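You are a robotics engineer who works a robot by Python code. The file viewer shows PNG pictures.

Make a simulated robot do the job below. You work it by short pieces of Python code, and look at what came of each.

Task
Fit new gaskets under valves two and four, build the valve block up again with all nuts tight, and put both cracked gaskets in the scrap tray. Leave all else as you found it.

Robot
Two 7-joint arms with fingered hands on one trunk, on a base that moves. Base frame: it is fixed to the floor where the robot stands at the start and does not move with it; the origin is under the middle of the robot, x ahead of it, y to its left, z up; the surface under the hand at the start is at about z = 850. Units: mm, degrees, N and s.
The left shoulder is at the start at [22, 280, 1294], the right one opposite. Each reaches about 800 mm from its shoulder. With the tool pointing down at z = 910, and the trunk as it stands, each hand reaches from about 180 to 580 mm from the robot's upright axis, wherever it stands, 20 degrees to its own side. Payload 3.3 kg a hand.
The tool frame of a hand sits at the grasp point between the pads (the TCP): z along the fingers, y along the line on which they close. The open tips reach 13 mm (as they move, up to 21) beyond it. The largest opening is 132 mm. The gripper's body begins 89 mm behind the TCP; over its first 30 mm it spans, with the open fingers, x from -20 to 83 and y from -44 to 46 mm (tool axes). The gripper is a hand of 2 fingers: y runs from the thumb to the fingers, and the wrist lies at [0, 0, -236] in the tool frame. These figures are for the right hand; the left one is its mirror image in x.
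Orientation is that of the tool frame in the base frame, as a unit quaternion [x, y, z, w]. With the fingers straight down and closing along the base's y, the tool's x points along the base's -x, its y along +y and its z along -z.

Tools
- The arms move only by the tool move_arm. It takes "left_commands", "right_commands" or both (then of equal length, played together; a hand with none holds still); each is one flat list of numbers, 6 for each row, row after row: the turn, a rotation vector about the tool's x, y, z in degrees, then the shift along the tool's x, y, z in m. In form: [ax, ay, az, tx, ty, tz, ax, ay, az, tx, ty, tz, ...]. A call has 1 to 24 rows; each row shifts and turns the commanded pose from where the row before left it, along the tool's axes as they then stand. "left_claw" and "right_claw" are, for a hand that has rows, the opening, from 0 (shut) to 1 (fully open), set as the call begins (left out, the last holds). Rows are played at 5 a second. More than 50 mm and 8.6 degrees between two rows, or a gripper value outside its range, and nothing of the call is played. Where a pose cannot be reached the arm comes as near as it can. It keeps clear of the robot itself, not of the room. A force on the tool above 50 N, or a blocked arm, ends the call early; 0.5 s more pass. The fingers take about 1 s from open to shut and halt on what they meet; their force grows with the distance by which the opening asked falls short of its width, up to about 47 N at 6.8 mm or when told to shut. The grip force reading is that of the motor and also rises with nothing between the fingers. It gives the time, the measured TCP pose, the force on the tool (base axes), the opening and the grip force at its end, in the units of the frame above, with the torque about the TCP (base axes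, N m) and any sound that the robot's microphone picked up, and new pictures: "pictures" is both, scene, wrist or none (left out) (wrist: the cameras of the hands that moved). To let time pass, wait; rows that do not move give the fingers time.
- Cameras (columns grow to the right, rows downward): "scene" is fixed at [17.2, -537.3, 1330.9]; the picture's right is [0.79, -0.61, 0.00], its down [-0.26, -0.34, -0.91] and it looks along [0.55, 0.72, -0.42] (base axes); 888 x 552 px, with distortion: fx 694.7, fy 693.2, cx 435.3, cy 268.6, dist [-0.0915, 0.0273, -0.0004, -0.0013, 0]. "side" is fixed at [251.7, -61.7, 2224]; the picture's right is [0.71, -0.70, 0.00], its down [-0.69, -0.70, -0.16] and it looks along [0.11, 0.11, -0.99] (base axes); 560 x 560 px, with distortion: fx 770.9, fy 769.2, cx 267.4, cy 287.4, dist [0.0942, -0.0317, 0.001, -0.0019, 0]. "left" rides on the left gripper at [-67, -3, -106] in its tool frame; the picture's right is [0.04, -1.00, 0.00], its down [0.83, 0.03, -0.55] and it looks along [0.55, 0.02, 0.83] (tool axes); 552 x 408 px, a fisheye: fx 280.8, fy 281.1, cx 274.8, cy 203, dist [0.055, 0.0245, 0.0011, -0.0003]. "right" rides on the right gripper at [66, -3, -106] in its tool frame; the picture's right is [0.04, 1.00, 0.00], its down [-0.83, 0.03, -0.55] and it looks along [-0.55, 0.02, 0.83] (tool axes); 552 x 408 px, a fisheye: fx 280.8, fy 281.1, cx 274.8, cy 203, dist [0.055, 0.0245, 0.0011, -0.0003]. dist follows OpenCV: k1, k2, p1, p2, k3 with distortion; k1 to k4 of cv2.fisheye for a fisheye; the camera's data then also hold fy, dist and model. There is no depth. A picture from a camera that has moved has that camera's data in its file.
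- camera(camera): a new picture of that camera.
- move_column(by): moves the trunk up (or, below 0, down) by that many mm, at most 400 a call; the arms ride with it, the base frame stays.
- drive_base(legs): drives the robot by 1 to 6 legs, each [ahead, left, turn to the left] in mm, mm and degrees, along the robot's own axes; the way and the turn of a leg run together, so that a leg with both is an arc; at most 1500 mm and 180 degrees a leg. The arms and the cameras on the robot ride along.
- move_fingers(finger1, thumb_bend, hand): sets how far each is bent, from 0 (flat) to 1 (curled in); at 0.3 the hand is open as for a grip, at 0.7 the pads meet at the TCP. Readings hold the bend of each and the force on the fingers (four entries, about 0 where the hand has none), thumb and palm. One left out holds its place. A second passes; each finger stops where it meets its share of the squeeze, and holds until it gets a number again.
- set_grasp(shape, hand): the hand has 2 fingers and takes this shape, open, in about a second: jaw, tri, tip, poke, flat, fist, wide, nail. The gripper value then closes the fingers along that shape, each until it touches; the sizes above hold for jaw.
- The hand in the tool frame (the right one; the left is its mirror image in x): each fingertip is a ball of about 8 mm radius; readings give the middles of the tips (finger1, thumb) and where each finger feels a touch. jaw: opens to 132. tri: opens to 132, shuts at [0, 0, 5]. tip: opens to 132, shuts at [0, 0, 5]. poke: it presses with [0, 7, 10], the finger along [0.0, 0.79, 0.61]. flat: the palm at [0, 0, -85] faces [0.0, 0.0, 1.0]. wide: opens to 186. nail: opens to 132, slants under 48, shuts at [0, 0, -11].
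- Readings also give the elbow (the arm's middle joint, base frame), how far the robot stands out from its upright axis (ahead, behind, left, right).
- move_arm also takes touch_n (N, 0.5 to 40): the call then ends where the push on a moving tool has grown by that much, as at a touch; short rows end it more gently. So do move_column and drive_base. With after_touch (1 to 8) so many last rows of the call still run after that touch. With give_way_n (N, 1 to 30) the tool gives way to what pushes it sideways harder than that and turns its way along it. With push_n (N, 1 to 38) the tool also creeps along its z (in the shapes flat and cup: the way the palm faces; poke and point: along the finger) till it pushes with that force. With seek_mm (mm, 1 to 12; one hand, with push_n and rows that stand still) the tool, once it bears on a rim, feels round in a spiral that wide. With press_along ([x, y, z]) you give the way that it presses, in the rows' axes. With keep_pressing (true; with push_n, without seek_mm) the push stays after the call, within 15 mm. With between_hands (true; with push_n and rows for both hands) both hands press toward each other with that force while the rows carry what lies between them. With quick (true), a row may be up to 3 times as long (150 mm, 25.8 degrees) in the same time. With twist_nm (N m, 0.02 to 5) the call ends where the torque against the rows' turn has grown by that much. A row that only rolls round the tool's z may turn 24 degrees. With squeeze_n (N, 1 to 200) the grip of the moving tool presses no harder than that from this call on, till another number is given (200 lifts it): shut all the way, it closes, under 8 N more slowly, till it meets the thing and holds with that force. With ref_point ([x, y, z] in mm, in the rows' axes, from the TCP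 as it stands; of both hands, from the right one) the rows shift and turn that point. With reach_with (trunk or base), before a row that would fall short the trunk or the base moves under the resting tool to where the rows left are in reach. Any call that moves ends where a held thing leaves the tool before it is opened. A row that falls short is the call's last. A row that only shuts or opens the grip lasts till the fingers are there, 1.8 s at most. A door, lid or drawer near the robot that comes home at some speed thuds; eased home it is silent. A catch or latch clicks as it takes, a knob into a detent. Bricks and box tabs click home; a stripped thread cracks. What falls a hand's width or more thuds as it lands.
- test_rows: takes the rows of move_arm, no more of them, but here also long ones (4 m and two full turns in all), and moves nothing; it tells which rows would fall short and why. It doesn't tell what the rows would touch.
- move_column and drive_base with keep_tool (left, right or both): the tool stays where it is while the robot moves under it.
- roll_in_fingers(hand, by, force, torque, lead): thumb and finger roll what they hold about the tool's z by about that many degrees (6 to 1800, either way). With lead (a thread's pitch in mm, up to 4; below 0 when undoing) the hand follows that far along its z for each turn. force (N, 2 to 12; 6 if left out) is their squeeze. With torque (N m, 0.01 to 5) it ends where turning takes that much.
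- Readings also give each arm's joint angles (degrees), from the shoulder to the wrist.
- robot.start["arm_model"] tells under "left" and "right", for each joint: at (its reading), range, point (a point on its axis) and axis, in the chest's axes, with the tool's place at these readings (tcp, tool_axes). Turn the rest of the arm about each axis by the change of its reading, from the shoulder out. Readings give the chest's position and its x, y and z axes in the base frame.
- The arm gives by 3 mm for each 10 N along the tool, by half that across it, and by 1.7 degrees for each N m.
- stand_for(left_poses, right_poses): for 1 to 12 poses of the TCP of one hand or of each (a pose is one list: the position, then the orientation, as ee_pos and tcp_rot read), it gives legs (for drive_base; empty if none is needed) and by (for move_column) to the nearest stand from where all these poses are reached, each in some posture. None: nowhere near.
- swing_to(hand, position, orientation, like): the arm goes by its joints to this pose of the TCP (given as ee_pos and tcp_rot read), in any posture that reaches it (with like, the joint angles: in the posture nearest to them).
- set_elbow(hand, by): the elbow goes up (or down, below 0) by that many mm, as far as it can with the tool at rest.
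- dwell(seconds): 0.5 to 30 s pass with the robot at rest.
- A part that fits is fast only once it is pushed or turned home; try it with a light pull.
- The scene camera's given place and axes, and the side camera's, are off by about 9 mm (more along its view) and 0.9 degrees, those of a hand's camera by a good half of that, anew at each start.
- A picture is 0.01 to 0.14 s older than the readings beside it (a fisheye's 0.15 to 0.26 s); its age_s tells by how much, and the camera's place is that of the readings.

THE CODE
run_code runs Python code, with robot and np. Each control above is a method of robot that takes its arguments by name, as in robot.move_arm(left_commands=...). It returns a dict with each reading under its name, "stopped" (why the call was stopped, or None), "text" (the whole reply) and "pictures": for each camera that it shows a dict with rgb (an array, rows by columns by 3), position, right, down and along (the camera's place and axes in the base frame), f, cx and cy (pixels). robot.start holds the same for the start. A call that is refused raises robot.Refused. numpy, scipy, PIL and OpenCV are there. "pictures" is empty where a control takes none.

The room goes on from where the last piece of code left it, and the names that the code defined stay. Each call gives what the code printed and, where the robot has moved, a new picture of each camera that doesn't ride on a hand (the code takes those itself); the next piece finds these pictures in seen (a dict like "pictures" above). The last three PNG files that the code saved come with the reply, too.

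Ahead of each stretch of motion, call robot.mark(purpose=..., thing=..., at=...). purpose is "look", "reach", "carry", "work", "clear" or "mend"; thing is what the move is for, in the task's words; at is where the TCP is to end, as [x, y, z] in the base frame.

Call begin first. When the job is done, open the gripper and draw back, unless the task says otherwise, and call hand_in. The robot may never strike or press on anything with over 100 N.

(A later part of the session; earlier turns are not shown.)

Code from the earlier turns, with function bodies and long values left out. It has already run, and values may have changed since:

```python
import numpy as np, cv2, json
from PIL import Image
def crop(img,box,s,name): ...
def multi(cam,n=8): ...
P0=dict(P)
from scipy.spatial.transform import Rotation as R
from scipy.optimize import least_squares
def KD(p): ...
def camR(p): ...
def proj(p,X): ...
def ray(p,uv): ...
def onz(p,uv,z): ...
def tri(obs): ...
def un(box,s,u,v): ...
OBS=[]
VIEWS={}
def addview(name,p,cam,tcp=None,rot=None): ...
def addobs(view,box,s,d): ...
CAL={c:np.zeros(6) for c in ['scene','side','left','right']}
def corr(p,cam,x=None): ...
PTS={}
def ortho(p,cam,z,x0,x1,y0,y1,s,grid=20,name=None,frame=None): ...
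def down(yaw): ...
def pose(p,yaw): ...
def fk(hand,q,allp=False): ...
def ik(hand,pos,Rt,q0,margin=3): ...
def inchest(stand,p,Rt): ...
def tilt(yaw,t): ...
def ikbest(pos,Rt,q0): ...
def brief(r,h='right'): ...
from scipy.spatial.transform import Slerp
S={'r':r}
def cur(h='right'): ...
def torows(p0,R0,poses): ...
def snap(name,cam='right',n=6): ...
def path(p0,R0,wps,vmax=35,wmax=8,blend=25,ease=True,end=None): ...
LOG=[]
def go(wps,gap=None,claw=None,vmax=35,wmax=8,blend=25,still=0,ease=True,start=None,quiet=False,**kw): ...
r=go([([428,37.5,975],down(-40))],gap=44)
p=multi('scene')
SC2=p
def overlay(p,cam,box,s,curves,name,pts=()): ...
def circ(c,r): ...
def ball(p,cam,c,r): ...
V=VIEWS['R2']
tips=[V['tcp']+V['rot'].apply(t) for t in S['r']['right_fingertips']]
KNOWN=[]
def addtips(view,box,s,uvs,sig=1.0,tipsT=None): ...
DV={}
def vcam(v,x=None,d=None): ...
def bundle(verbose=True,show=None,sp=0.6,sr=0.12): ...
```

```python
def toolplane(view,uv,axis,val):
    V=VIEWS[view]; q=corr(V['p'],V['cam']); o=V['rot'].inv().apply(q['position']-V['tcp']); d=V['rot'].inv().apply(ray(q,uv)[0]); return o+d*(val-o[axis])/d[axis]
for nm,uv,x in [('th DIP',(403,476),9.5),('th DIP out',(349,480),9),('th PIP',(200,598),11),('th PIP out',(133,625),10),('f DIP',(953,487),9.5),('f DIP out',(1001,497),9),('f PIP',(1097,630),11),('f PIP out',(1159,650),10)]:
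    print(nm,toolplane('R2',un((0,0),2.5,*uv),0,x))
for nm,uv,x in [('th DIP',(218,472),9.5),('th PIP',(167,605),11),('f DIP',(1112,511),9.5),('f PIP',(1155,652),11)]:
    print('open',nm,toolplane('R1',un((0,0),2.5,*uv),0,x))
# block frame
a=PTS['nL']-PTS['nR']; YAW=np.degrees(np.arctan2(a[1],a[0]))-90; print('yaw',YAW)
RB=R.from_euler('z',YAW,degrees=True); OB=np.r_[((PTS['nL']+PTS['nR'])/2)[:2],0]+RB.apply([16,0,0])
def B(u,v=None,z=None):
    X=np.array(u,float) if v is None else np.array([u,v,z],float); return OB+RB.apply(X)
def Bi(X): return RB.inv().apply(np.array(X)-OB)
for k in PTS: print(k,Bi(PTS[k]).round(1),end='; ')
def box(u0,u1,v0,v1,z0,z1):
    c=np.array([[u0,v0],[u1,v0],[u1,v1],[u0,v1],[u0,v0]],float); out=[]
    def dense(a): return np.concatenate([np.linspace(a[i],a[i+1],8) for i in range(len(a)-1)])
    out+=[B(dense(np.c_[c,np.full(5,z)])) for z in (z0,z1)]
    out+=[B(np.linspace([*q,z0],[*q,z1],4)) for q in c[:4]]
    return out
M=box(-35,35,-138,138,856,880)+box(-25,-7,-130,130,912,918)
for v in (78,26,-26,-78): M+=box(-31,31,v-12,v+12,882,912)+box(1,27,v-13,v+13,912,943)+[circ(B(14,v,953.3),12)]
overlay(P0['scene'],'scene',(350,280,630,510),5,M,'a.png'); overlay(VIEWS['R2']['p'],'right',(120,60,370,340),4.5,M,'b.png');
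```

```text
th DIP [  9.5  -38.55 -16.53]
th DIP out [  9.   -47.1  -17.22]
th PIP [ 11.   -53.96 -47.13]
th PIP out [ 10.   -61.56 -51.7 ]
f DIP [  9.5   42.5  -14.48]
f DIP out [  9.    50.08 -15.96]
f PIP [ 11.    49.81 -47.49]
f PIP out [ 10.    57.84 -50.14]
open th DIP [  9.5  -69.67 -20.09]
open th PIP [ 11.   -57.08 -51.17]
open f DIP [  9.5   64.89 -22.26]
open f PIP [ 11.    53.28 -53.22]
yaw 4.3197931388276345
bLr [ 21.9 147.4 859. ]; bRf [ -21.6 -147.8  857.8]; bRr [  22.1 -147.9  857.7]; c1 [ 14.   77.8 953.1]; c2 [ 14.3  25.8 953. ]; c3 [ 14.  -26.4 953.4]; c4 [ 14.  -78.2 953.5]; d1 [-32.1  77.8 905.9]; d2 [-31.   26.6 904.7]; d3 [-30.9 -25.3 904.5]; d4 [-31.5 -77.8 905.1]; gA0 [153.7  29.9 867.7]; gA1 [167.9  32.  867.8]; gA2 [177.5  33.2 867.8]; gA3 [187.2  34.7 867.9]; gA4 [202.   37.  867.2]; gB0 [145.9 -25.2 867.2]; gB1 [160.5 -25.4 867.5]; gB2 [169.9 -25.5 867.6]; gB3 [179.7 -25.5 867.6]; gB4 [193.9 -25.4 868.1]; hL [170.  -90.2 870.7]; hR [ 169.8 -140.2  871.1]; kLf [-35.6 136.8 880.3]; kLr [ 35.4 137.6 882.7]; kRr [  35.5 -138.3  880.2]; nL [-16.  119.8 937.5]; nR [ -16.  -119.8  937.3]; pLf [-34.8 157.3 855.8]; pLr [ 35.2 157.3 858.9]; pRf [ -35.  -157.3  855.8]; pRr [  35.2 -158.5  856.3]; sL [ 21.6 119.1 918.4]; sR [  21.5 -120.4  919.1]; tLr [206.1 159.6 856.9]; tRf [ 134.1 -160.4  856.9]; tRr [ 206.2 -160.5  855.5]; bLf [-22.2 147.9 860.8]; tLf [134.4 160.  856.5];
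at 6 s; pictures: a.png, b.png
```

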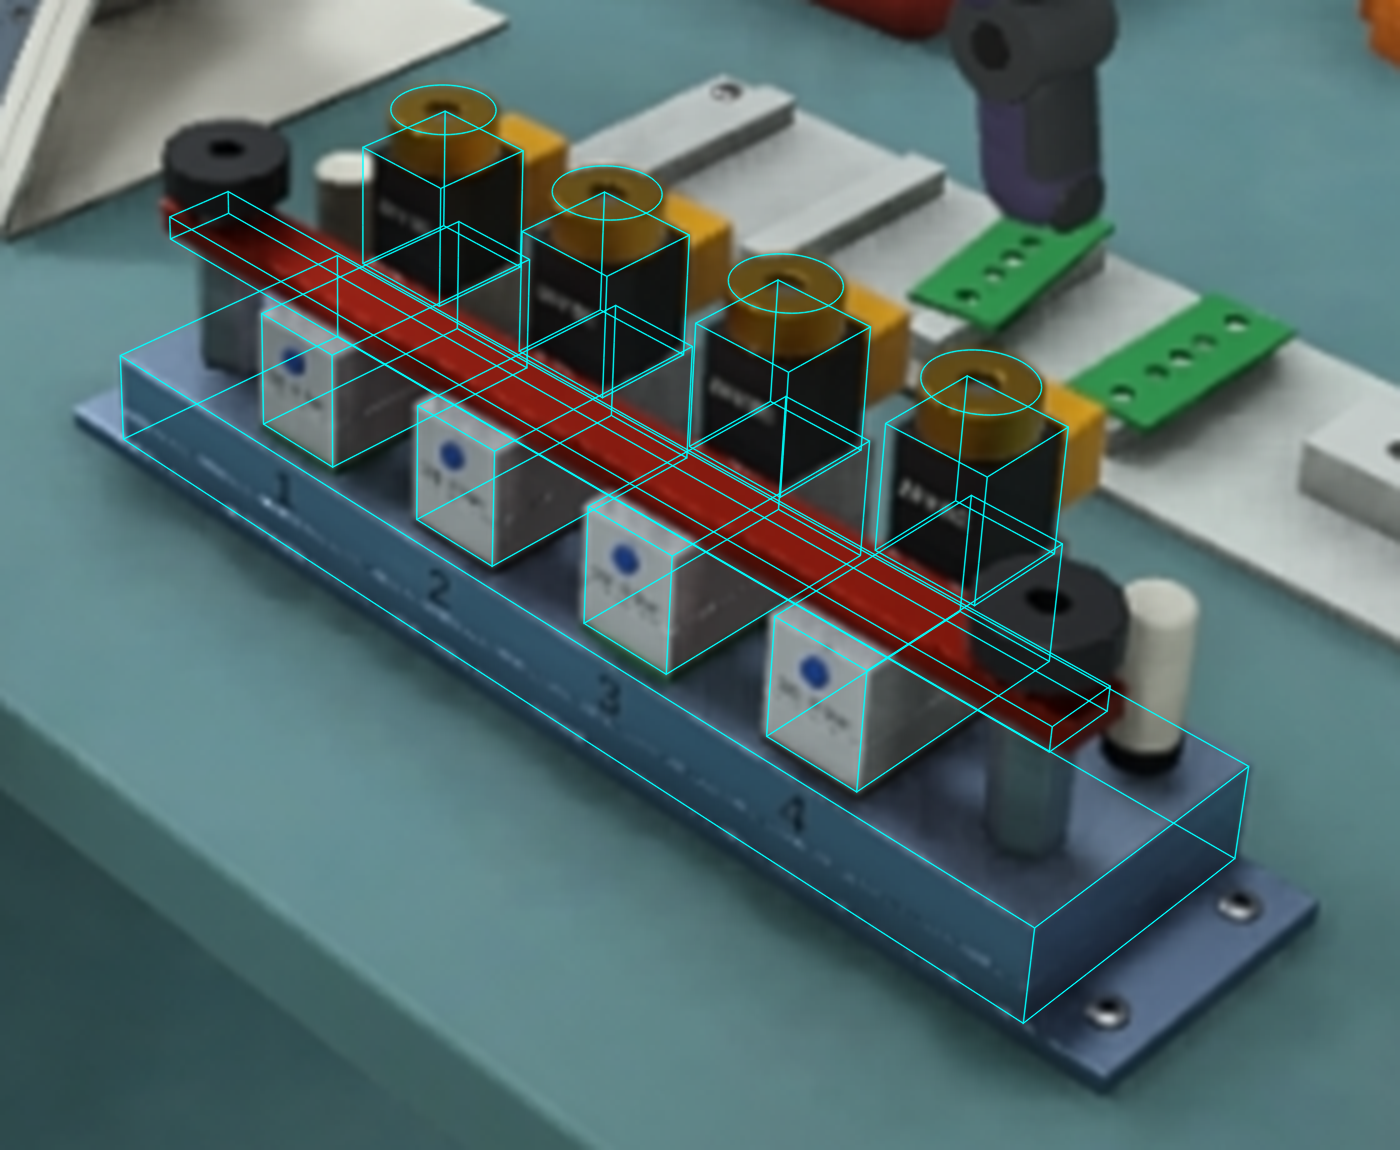

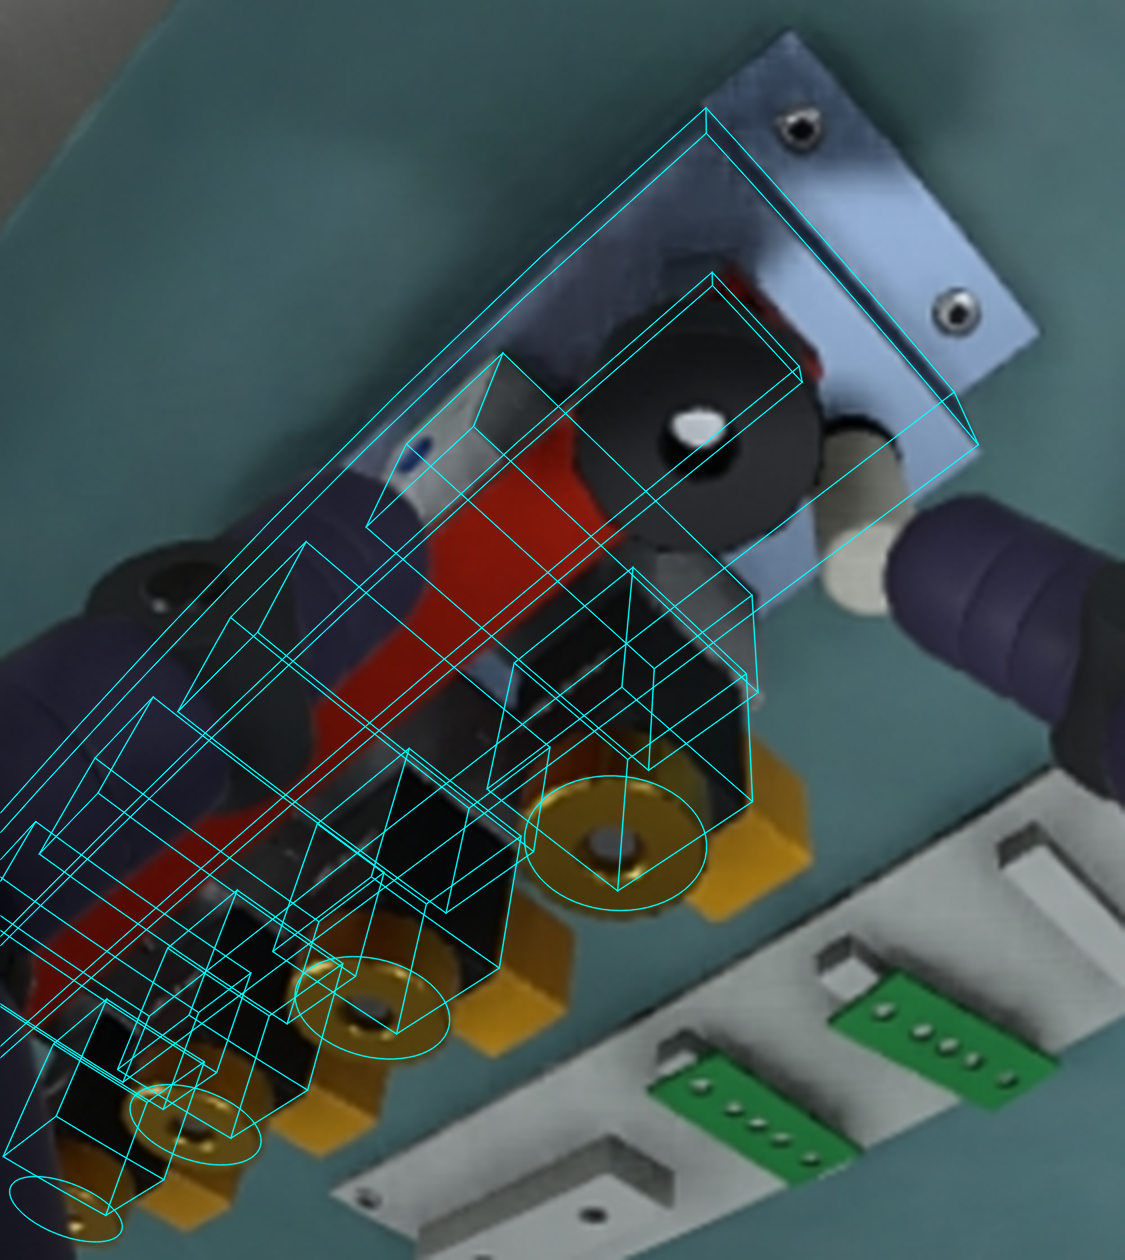

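```python
S['cmd']=None
def go(wps,gap=None,claw=None,vmax=35,wmax=8,blend=25,still=0,ease=True,start=None,quiet=False,**kw):
    p0,R0=start if start else cur()
    poses=path(p0,R0,wps,vmax,wmax,blend,ease); poses+= [poses[-1]]*still
    rows=torows(p0,R0,poses)
    if gap is not None: claw=gap/132
    for k in range(0,len(rows),144):
        a=dict(right_commands=rows[k:k+144],**kw)
        if claw is not None: a['right_claw']=float(claw)
        r=robot.move_arm(**a); S['r']=r; LOG.append(r)
        if r['stopped']: break
    if not quiet: brief(r); extra(r)
    return r
def extra(r):
    for l in r['text'].split('\n'):
        k=l.split(':')[0]
        if not (k.startswith('left_') or k.startswith('right_') or k in('t','trunk travel left (down, up)','robot x, y, heading','stands out','chest position','chest axes') or k.startswith('right joints allow')): print('   >',l)
def rows(rw,gap=None,quiet=False,**kw):
    a=dict(right_commands=[float(v) for v in np.ravel(rw)],**kw)
    if gap is not None: a['right_claw']=float(gap/132)
    r=robot.move_arm(**a); S['r']=r; LOG.append(r)
    if not quiet: brief(r); extra(r)
    return r
Z=[0,0,0,0,0,0]
def grip(gap,n=1,**kw):
    r=rows([Z]*n,gap=gap,**kw); print('   tips',r['right_fingertips'],r['right_finger forces']); return r
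robot.mark(purpose='reach',thing='left clamp nut',at=[431,37.5,937])
r=go([(PTS['nL']+[0.3,0.4,-0.5],down(-40))],vmax=18)
r=grip(0,squeeze_n=200)
p=snap('R3'); crop(p['rgb'],(120,60,420,300),4,'a.png')
```

```text
t 7.1 stop None pos [432.5, 38.4, 937.0] rot [  0.12   0.12 -40.35] F [-0.2, 0.1, -0.1] M [0.0, 0.0, -0.01] gap 44.1 grip 0.1 q [105.2, 15.5, -123.7, 125.6, -57.6, -4.7, 154.2]
t 8.6 stop None pos [431.1, 37.2, 936.8] rot [  0.12   0.12 -40.35] F [-1.7, -1.9, -0.2] M [0.02, -0.04, -0.01] gap 25.2 grip 46.9 q [105.1, 15.6, -123.7, 125.7, -57.6, -5.0, 154.2]
   tips [[0.3, 19.3, 4.0], [0.4, -19.1, 2.6]] [43.2, 0.1, 0.1, 0.0, 45.2, 0.0]
at 9 s; pictures: scene, side, a.png
```

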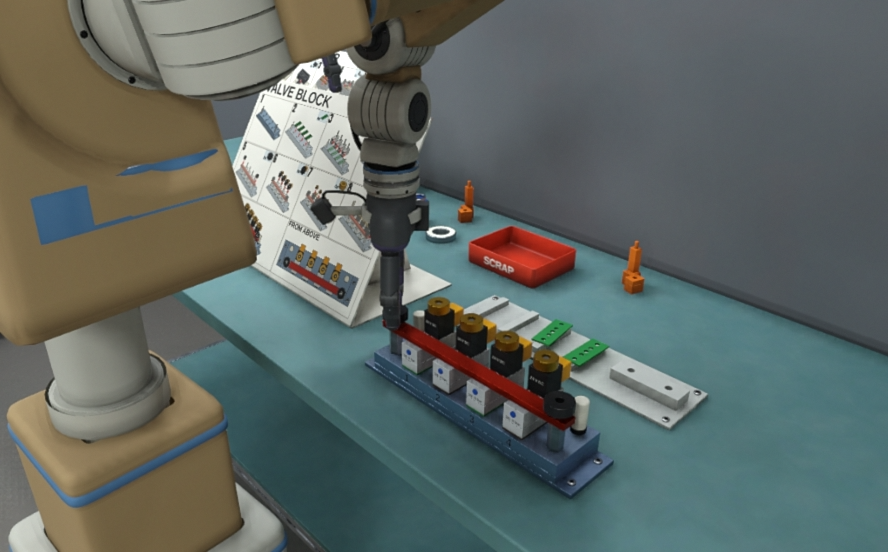

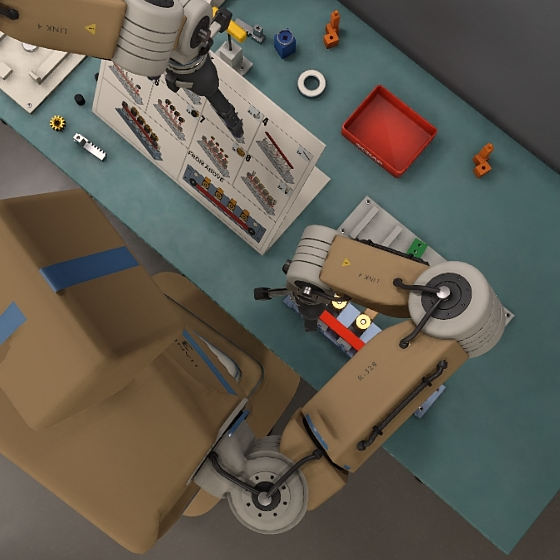

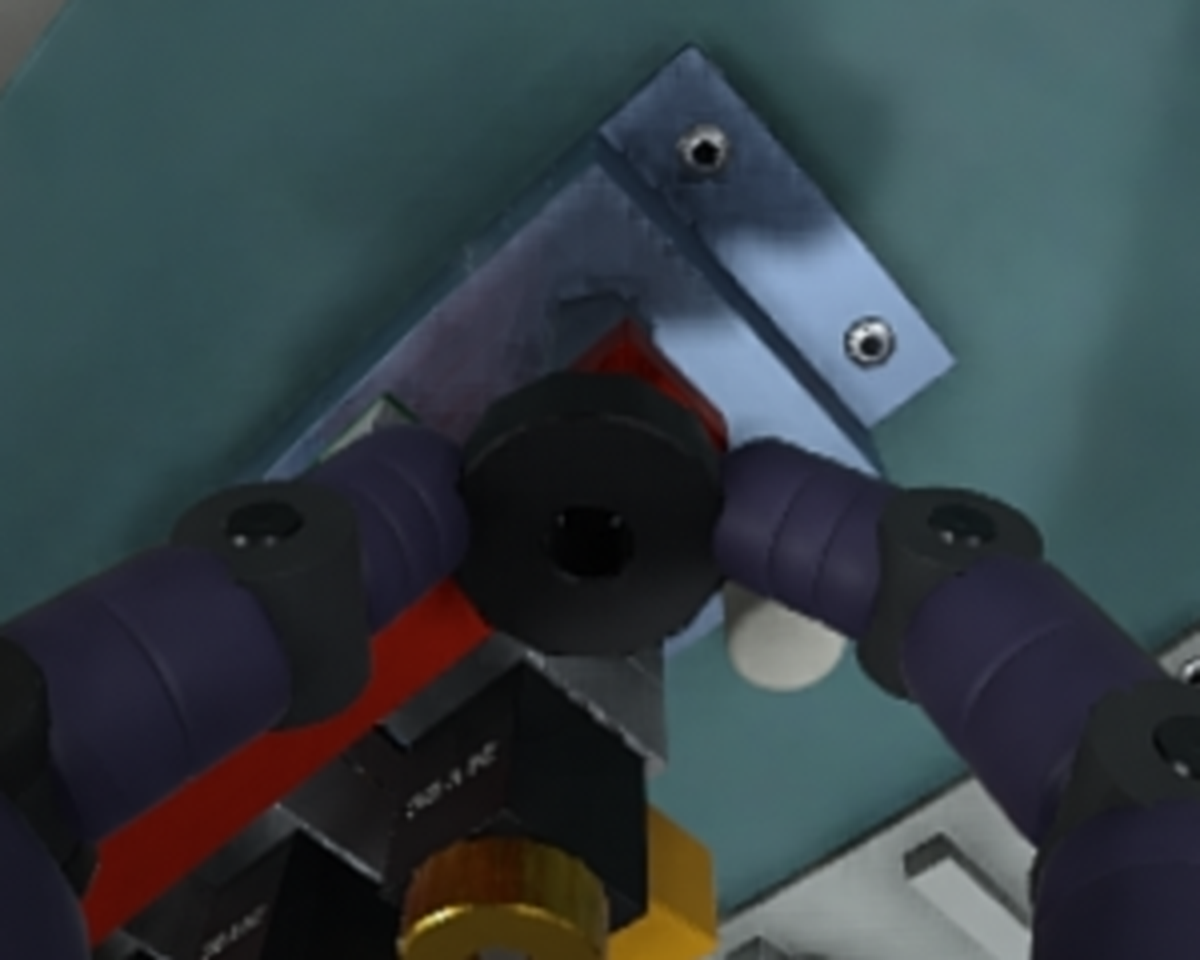

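```python
robot.mark(purpose='work',thing='left clamp nut (undo)',at=[431,37.3,937])
for a in (2,2,3,4):
    r=rows([[0,0,-a,0,0,0]])
p=snap('R4'); crop(p['rgb'],(120,60,420,300),4,'a.png')
```

```text
t 9.2 stop None pos [431.1, 37.2, 937.0] rot [  0.35   0.12 -38.43] F [-1.3, -1.7, 0.4] M [0.03, -0.02, -0.04] gap 25.2 grip 46.8 q [105.8, 15.2, -124.7, 125.8, -56.4, -4.8, 152.4]
t 9.6 stop None pos [431.1, 37.2, 936.9] rot [  0.12  -0.35 -36.62] F [-2.2, -1.5, 0.1] M [-0.03, 0.0, -0.08] gap 25.2 grip 46.9 q [105.9, 14.9, -124.9, 125.9, -56.5, -5.2, 151.1]
t 10.1 stop None pos [431.1, 37.2, 936.8] rot [  0.23   0.   -33.35] F [-2.9, -3.1, -0.6] M [-0.01, -0.01, -0.1] gap 25.2 grip 47.0 q [105.9, 14.9, -124.9, 125.6, -56.3, -4.9, 147.4]
t 10.7 stop None pos [431.1, 37.1, 936.8] rot [  0.12   0.23 -29.18] F [-3.2, -3.9, 0.8] M [0.0, -0.01, -0.09] gap 25.2 grip 47.5 q [105.9, 15.0, -125.0, 125.5, -56.1, -4.6, 143.0]
at 11 s; pictures: scene, side, a.png
```

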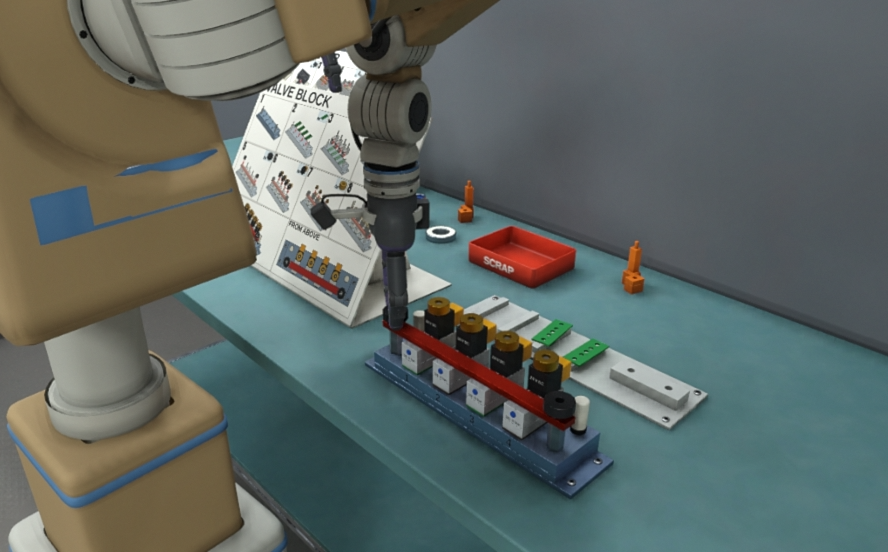

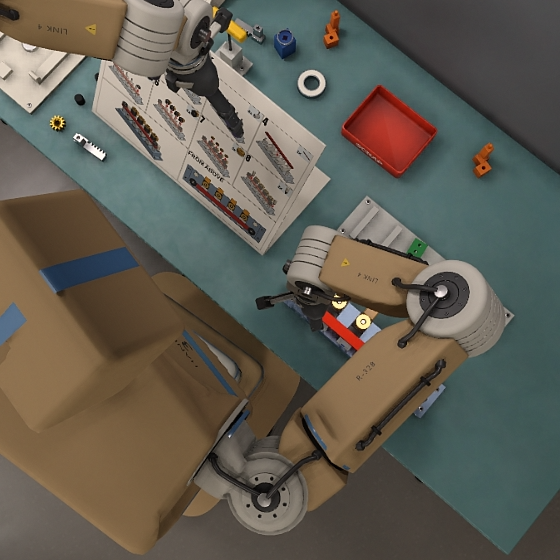

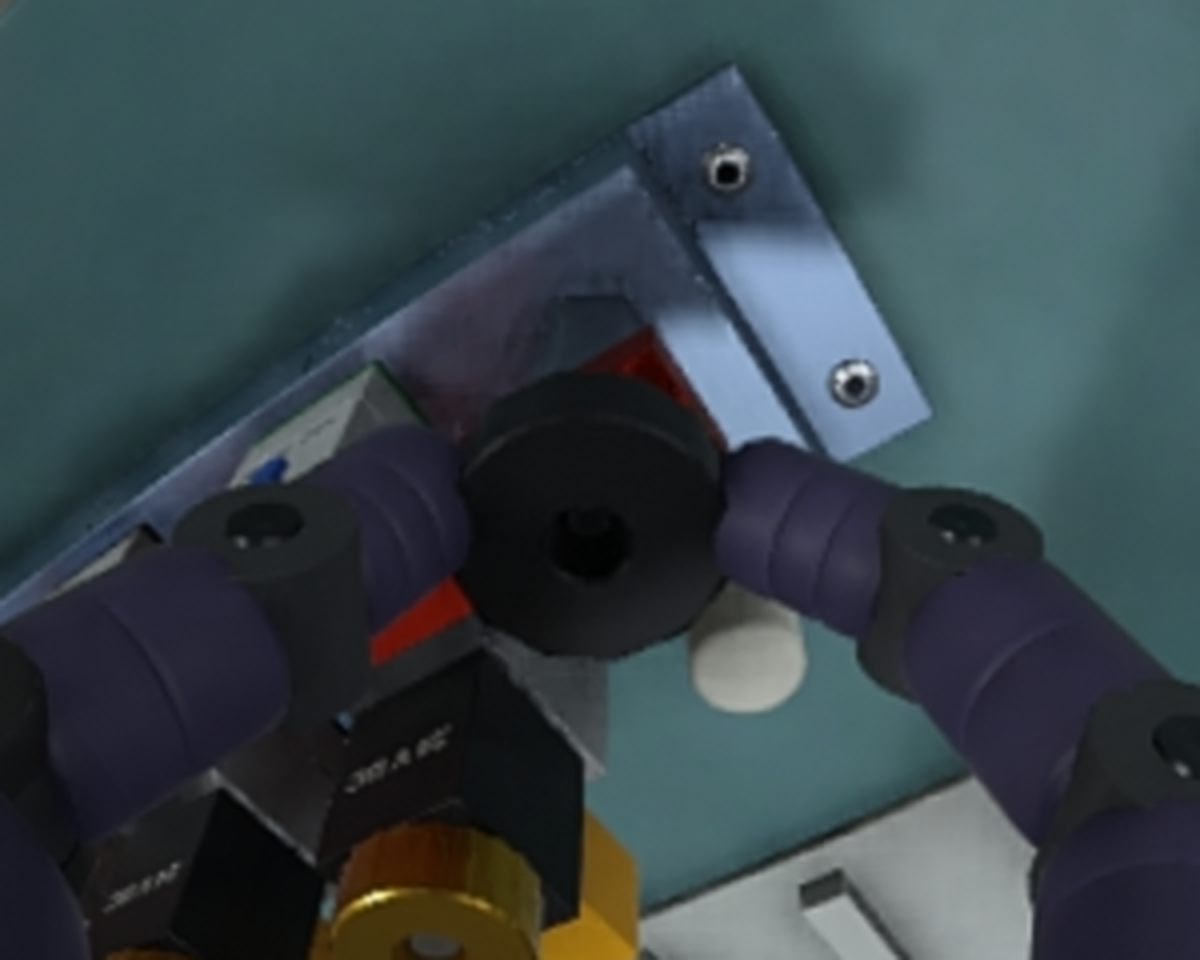

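```python
def roll(**kw):
    r=robot.roll_in_fingers(hand='right',**kw); S['r']=r; LOG.append(r); brief(r); extra(r); print('   tips',r['right_fingertips']); return r
r=roll(by=-35,lead=-1.25,force=10)
p=snap('R5'); crop(p['rgb'],(120,60,420,300),4,'a.png')
```

```text
t 16.5 stop None pos [430.8, 37.3, 936.5] rot [0.23 0.11 6.07] F [0.6, 0.4, -0.1] M [0.02, 0.02, 0.01] gap 32.9 grip 0.1 q [100.5, 18.4, -117.4, 125.4, -64.5, -5.9, 106.9]
   > fingers rolled: -35.0
   > strokes: 1
   tips [[0.2, 25.3, 5.5], [-1.2, -25.0, 4.8]]
at 17 s; pictures: scene, side, a.png
```

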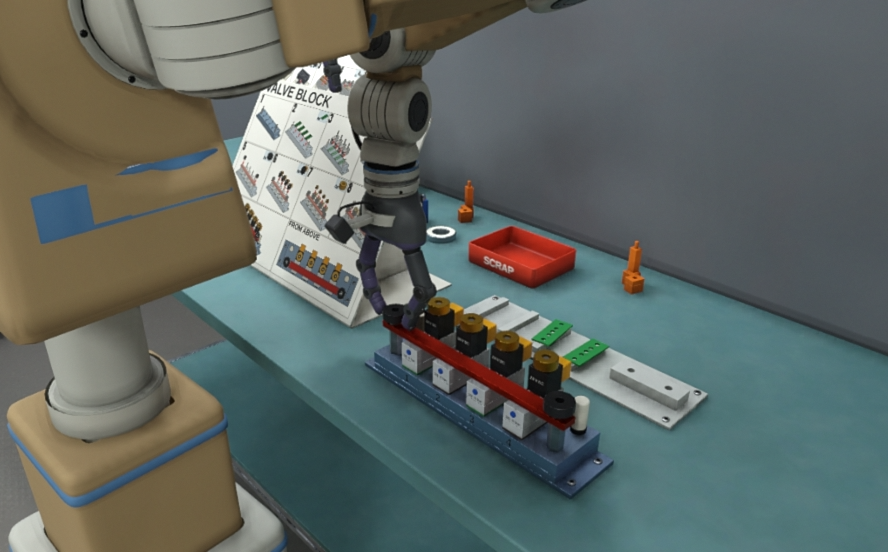

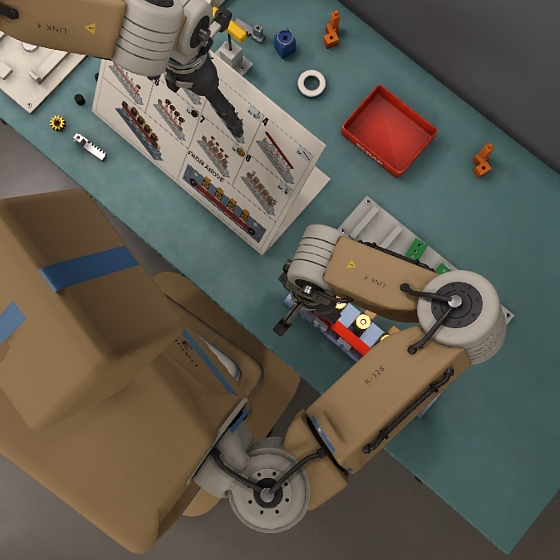

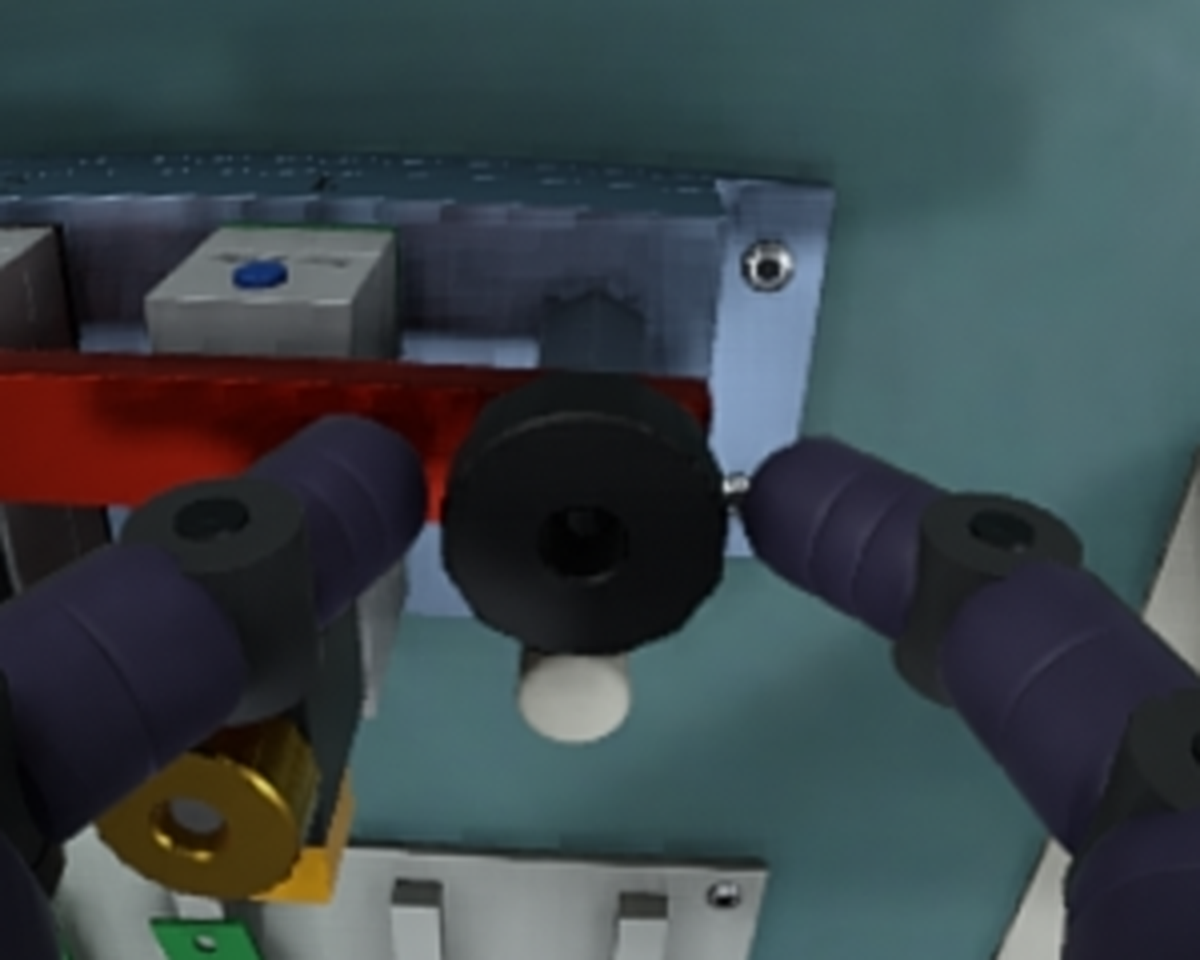

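```python
for v,pts in [('R3',[(262,520),(961,521),(1200,745)]),('R5',[(210,517),(1002,530)])]:
    print(v,[toolplane(v,un((120,60),4,*uv),0,9.5).round(1) for uv in pts])
crop(VIEWS['R5']['p']['rgb'],(0,0,552,408),2.5,'a.png')
p=multi('scene'); crop(p['rgb'],(340,200,470,370),7,'b.png')
def segpts(a,b,n=12): return np.linspace(a,b,n)
def d_box(X,lo,hi): return np.linalg.norm(np.maximum(np.maximum(lo-X,X-hi),0),axis=1)
def d_cyl(X,c,r,z0,z1): return np.hypot(np.maximum(np.hypot(X[:,0]-c[0],X[:,1]-c[1])-r,0),np.maximum(np.maximum(z0-X[:,2],X[:,2]-z1),0))
def clear_nut(az,tipr,ztip,vn=120,vc=78):
    prof=np.r_[segpts([tipr,0],[tipr+13,20]),segpts([tipr+13,20],[52,52])]; rad=np.r_[np.linspace(8,9.5,12),np.linspace(9.5,10.5,12)]
    X=np.c_[-16+prof[:,0]*np.cos(np.radians(az)),vn+prof[:,0]*np.sin(np.radians(az)),ztip+prof[:,1]]
    return min((d_box(X,np.array([2,vc-12,900]),np.array([26,vc+12,943]))-rad).min(),(d_cyl(X,(14,vc),12.5,940,953.5)-rad).min())
for zt in (933,937,941):
    print(zt,[(az,round(clear_nut(az,25,zt),1)) for az in (-90,-85,-80,-75,-70,-55,-40,-35,-30,-25,-20)])
```

```text
R3 [array([  9.5, -29.2, -14.5]), array([  9.5,  35.1, -10.1]), array([  9.5,  46.3, -41.5])]
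R5 [array([  9.5, -33.3, -16.9]), array([  9.5,  39.7, -14.3])]
933 [(-90, np.float64(8.2)), (-85, np.float64(4.8)), (-80, np.float64(1.6)), (-75, np.float64(-1.5)), (-70, np.float64(-4.2)), (-55, np.float64(-8.4)), (-40, np.float64(-4.7)), (-35, np.float64(-2.1)), (-30, np.float64(0.9)), (-25, np.float64(4.1)), (-20, np.float64(7.5))]
937 [(-90, np.float64(8.6)), (-85, np.float64(5.4)), (-80, np.float64(2.4)), (-75, np.float64(-0.4)), (-70, np.float64(-2.9)), (-55, np.float64(-6.5)), (-40, np.float64(-3.3)), (-35, np.float64(-1.0)), (-30, np.float64(1.7)), (-25, np.float64(4.8)), (-20, np.float64(7.9))]
941 [(-90, np.float64(9.3)), (-85, np.float64(6.4)), (-80, np.float64(3.7)), (-75, np.float64(1.1)), (-70, np.float64(-1.0)), (-55, np.float64(-4.0)), (-40, np.float64(-1.4)), (-35, np.float64(0.6)), (-30, np.float64(3.1)), (-25, np.float64(5.8)), (-20, np.float64(8.7))]
at 17 s; pictures: a.png, b.png
```

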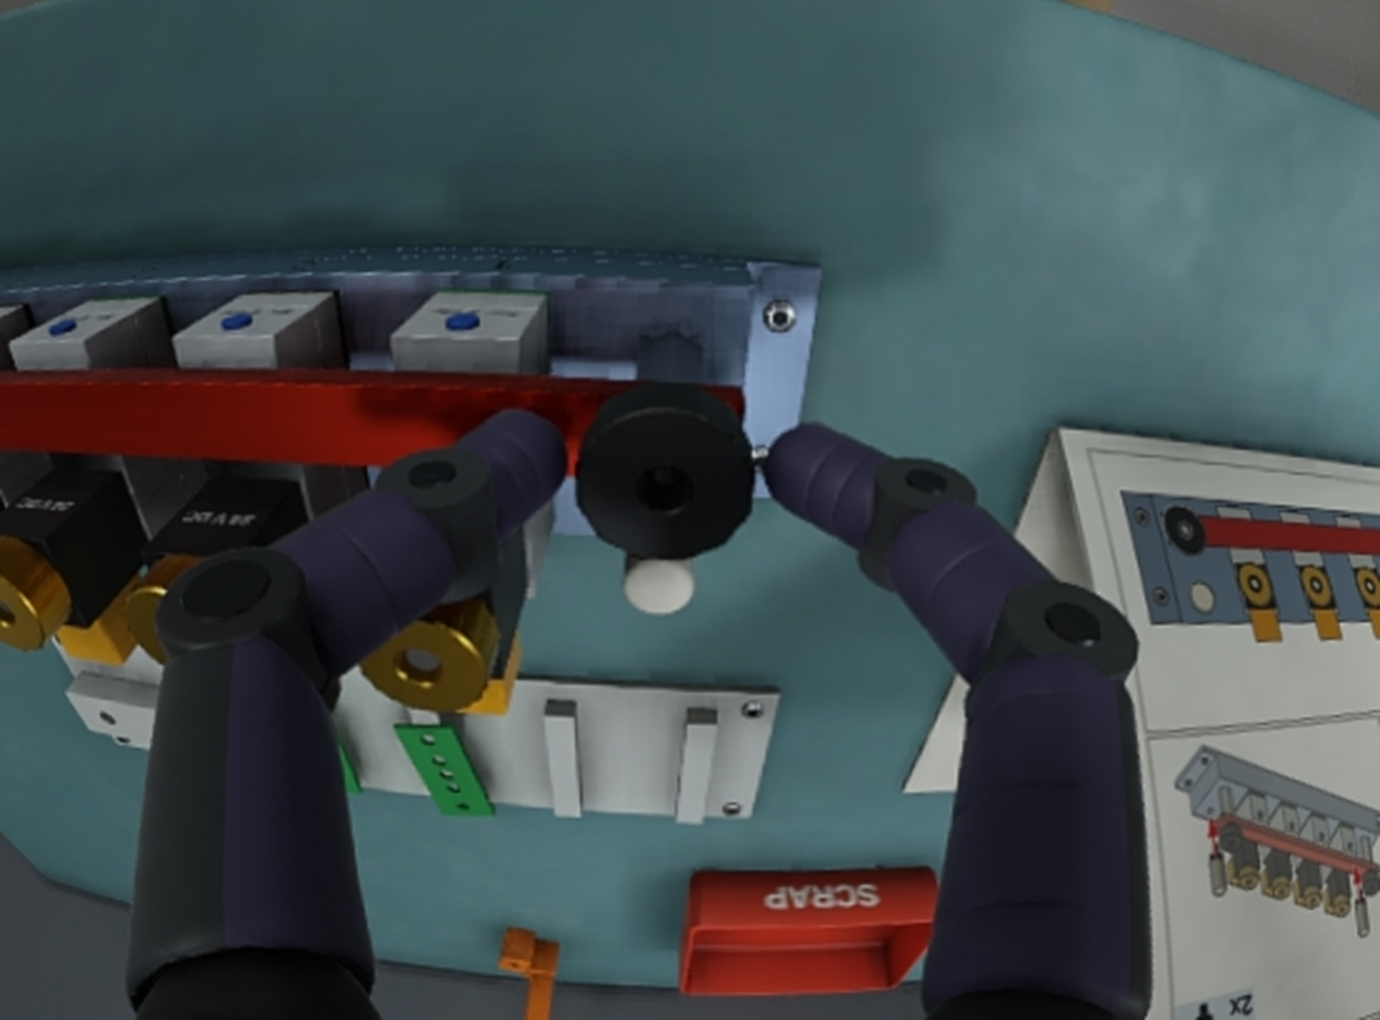

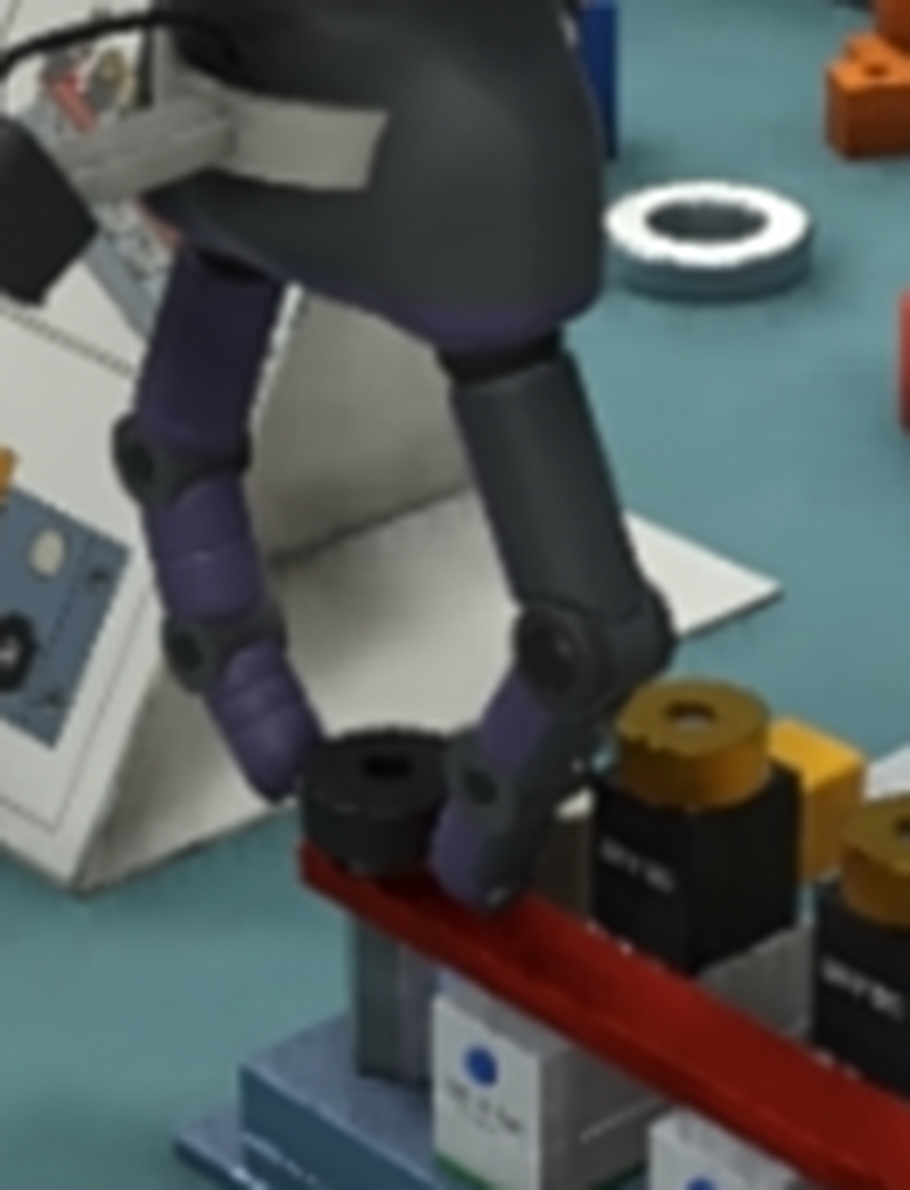

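```python
NL=np.array([431.0,37.2,0])
def at(c,z): return np.array([c[0],c[1],z],float)
robot.mark(purpose='work',thing='left clamp nut (undo)',at=[431,37.2,937])
r=go([(at(NL,966),down(12)),(at(NL,966),down(64)),(at(NL,936.8),down(70))],gap=34,vmax=20,blend=6)
def yawof(): 
    v=cur()[1].apply([-1,0,0]); return np.degrees(np.arctan2(v[1],v[0]))
def turnrows(a):
    n=int(np.ceil(abs(a)/23.9+.4)); w=np.ones(n); 
    if n>=3: w[0]=w[-1]=.7
    w=w/w.sum()*a
    while np.abs(w).max()>23.9: n+=1; w=np.ones(n); w[0]=w[-1]=.7; w=w/w.sum()*a
    return [[0,0,float(x),0,0,0] for x in w]
def shiftrow(dw):
    return [0,0,0]+list(cur()[1].inv().apply(np.array(dw,float))/1000)
def stroke(a,sq=20,pull=0,**kw):
    rw=[Z]+([[0,0,0,0,0,-pull/1000]] if pull else [])+turnrows(a)
    return rows(rw,gap=0,squeeze_n=sq,**kw)
def back(a,target,gap=34):
    d=np.array(target,float)-cur()[0]; d[:2]=0
    return rows([Z]+turnrows(a)+([shiftrow(d)] if abs(d[2])>.4 else []),gap=gap)
for i in range(3):
    r=stroke(-120)
    if i<2: r=back(120,at(NL,937.2+.5*i))
p=snap('R6'); crop(p['rgb'],(120,60,420,300),4,'a.png')
p=multi('scene'); SC3=p
overlay(p,'scene',(360,280,440,350),12,[circ(at(NL,937.5),15),circ(at(NL,926.5),15)],'b.png');
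```

```text
t 19.1 stop None pos [430.9, 37.1, 937.0] rot [-0.37  0.   69.73] F [-0.6, 0.2, 0.4] M [-0.04, 0.01, -0.01] gap 32.9 grip 0.1 q [101.8, 17.3, -119.0, 125.6, -63.1, -5.6, 43.8]
t 21.6 stop None pos [432.7, 38.1, 937.4] rot [   0.51    0.   -170.24] F [4.7, -1.8, -0.7] M [-0.01, -0.03, -0.03] gap 24.3 grip 19.4 q [106.3, 14.6, -124.8, 126.0, -56.7, -4.8, -75.0]
t 24.9 stop None pos [430.8, 38.2, 936.3] rot [-0.12  0.12 69.64] F [-0.8, -0.2, -0.3] M [-0.03, -0.02, -0.01] gap 33.4 grip 0.2 q [100.3, 17.9, -117.8, 125.2, -64.4, -6.2, 43.5]
t 27.4 stop None pos [431.5, 37.2, 937.2] rot [   0.     -0.34 -169.79] F [1.3, -2.8, -0.7] M [-0.03, 0.02, -0.05] gap 24.3 grip 20.5 q [106.1, 14.9, -124.8, 125.6, -56.7, -4.4, -76.0]
t 29.9 stop None pos [431.4, 38.9, 938.8] rot [ 0.    0.12 69.64] F [0.5, 0.3, -0.7] M [0.01, 0.0, -0.05] gap 33.1 grip 0.1 q [101.1, 17.9, -117.7, 125.3, -64.4, -5.3, 43.6]
t 32.4 stop None pos [431.5, 36.9, 937.3] rot [   0.51   -0.17 -170.02] F [3.2, -1.1, 0.2] M [-0.01, 0.0, -0.03] gap 25.2 grip 20.0 q [106.4, 15.1, -124.4, 126.2, -57.0, -4.5, -75.4]
at 32 s; pictures: scene, side, a.png, b.png
```

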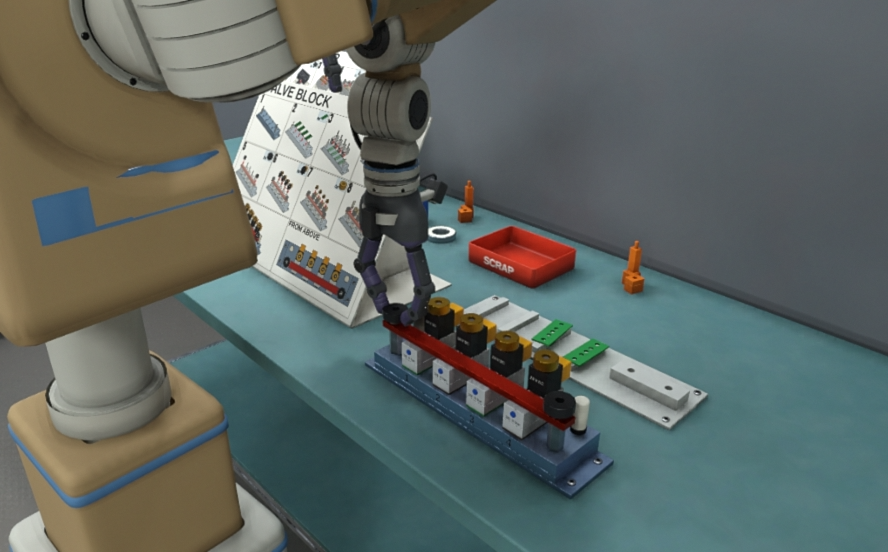

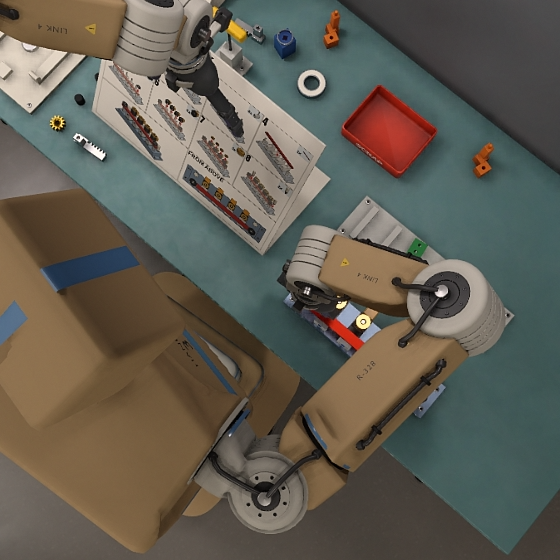

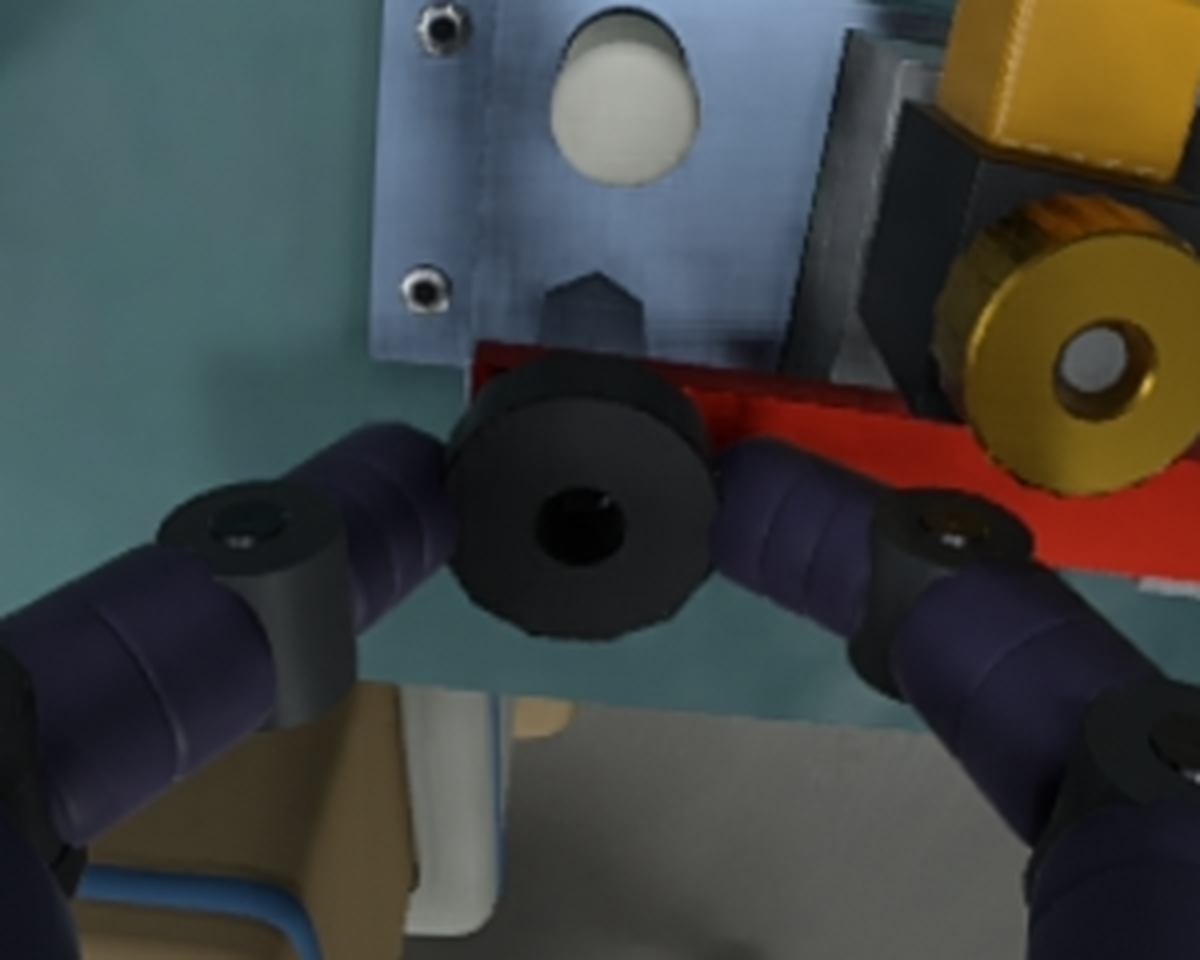

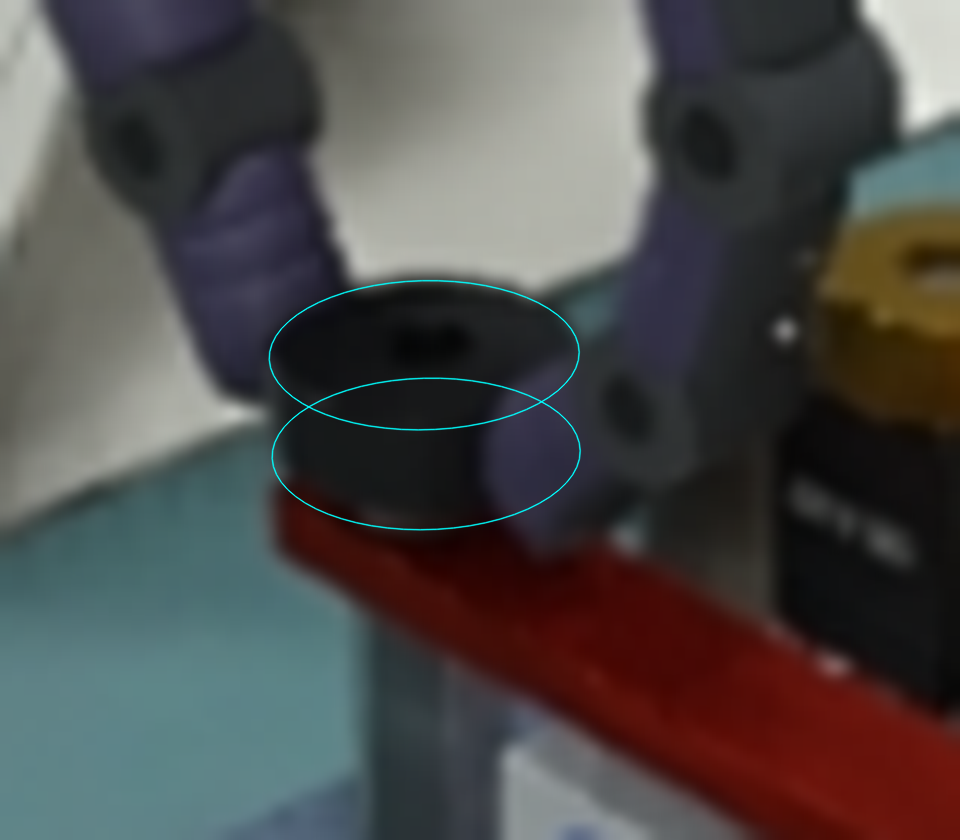

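```python
addobs('R6',(120,60),4,dict(bLr=(443,29),bLf=(426,290),sL=(625,114),c1=(1106,370),pLf=(371,357)))
addobs('R3',(120,60),4,dict(bLr=(869,341),bLf=(703,149),pLf=(692,44),pLr=(956,362),nL=(589,543)))
addobs('R5',(0,0),2.5,dict(bLf=(779,316),pLf=(822,268),sL=(659,586),c1=(421,664),tLf=(752,709),tLr=(731,808),gA0=(428,739),gA4=(462,807),hR=(107,717)))
def pullrow(mm): return [0,0,0,0,0,-mm/1000]
def undo_cycle(c,z,a=120,pull=2.0):
    # open, swing back, settle to height z, pinch, turn, pull lightly
    p=cur()[0]; Fz=S['r']['right_contact_force'][2]
    dz=z-(p[2]-0.3*Fz)
    r=rows([Z]+turnrows(a)+([pullrow(dz)] if abs(dz)>.5 else []),gap=34,quiet=True); z0=r['right_ee_pos'][2]
    r=rows([Z]+turnrows(-a)+[pullrow(pull),Z],gap=0,squeeze_n=20,quiet=True)
    print('t',r['t'],'z0',z0,'pos',r['right_ee_pos'],'F',r['right_contact_force'],'M',r['right_moment'][2],'gap',r['right_finger_gap'],r['stopped']); extra(r)
    return r
nL_turn=46+360
for i in range(3):
    r=undo_cycle(NL,937.3+nL_turn/360); nL_turn+=120
    if r['right_contact_force'][2]>-1.5: break
p=multi('scene'); overlay(p,'scene',(360,280,440,350),12,[circ(at(NL,937.5),15),circ(at(NL,926.5),15)],'b.png');
```

```text
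t 37.4 z0 939.7 pos [431.6, 36.6, 939.6] F [-0.3, -3.1, -2.8] M -0.04 gap 25.7 None
t 43.1 z0 939.4 pos [431.8, 37.8, 940.2] F [2.5, -0.8, 0.1] M -0.06 gap 24.1 None
at 43 s; pictures: scene, side, b.png
```

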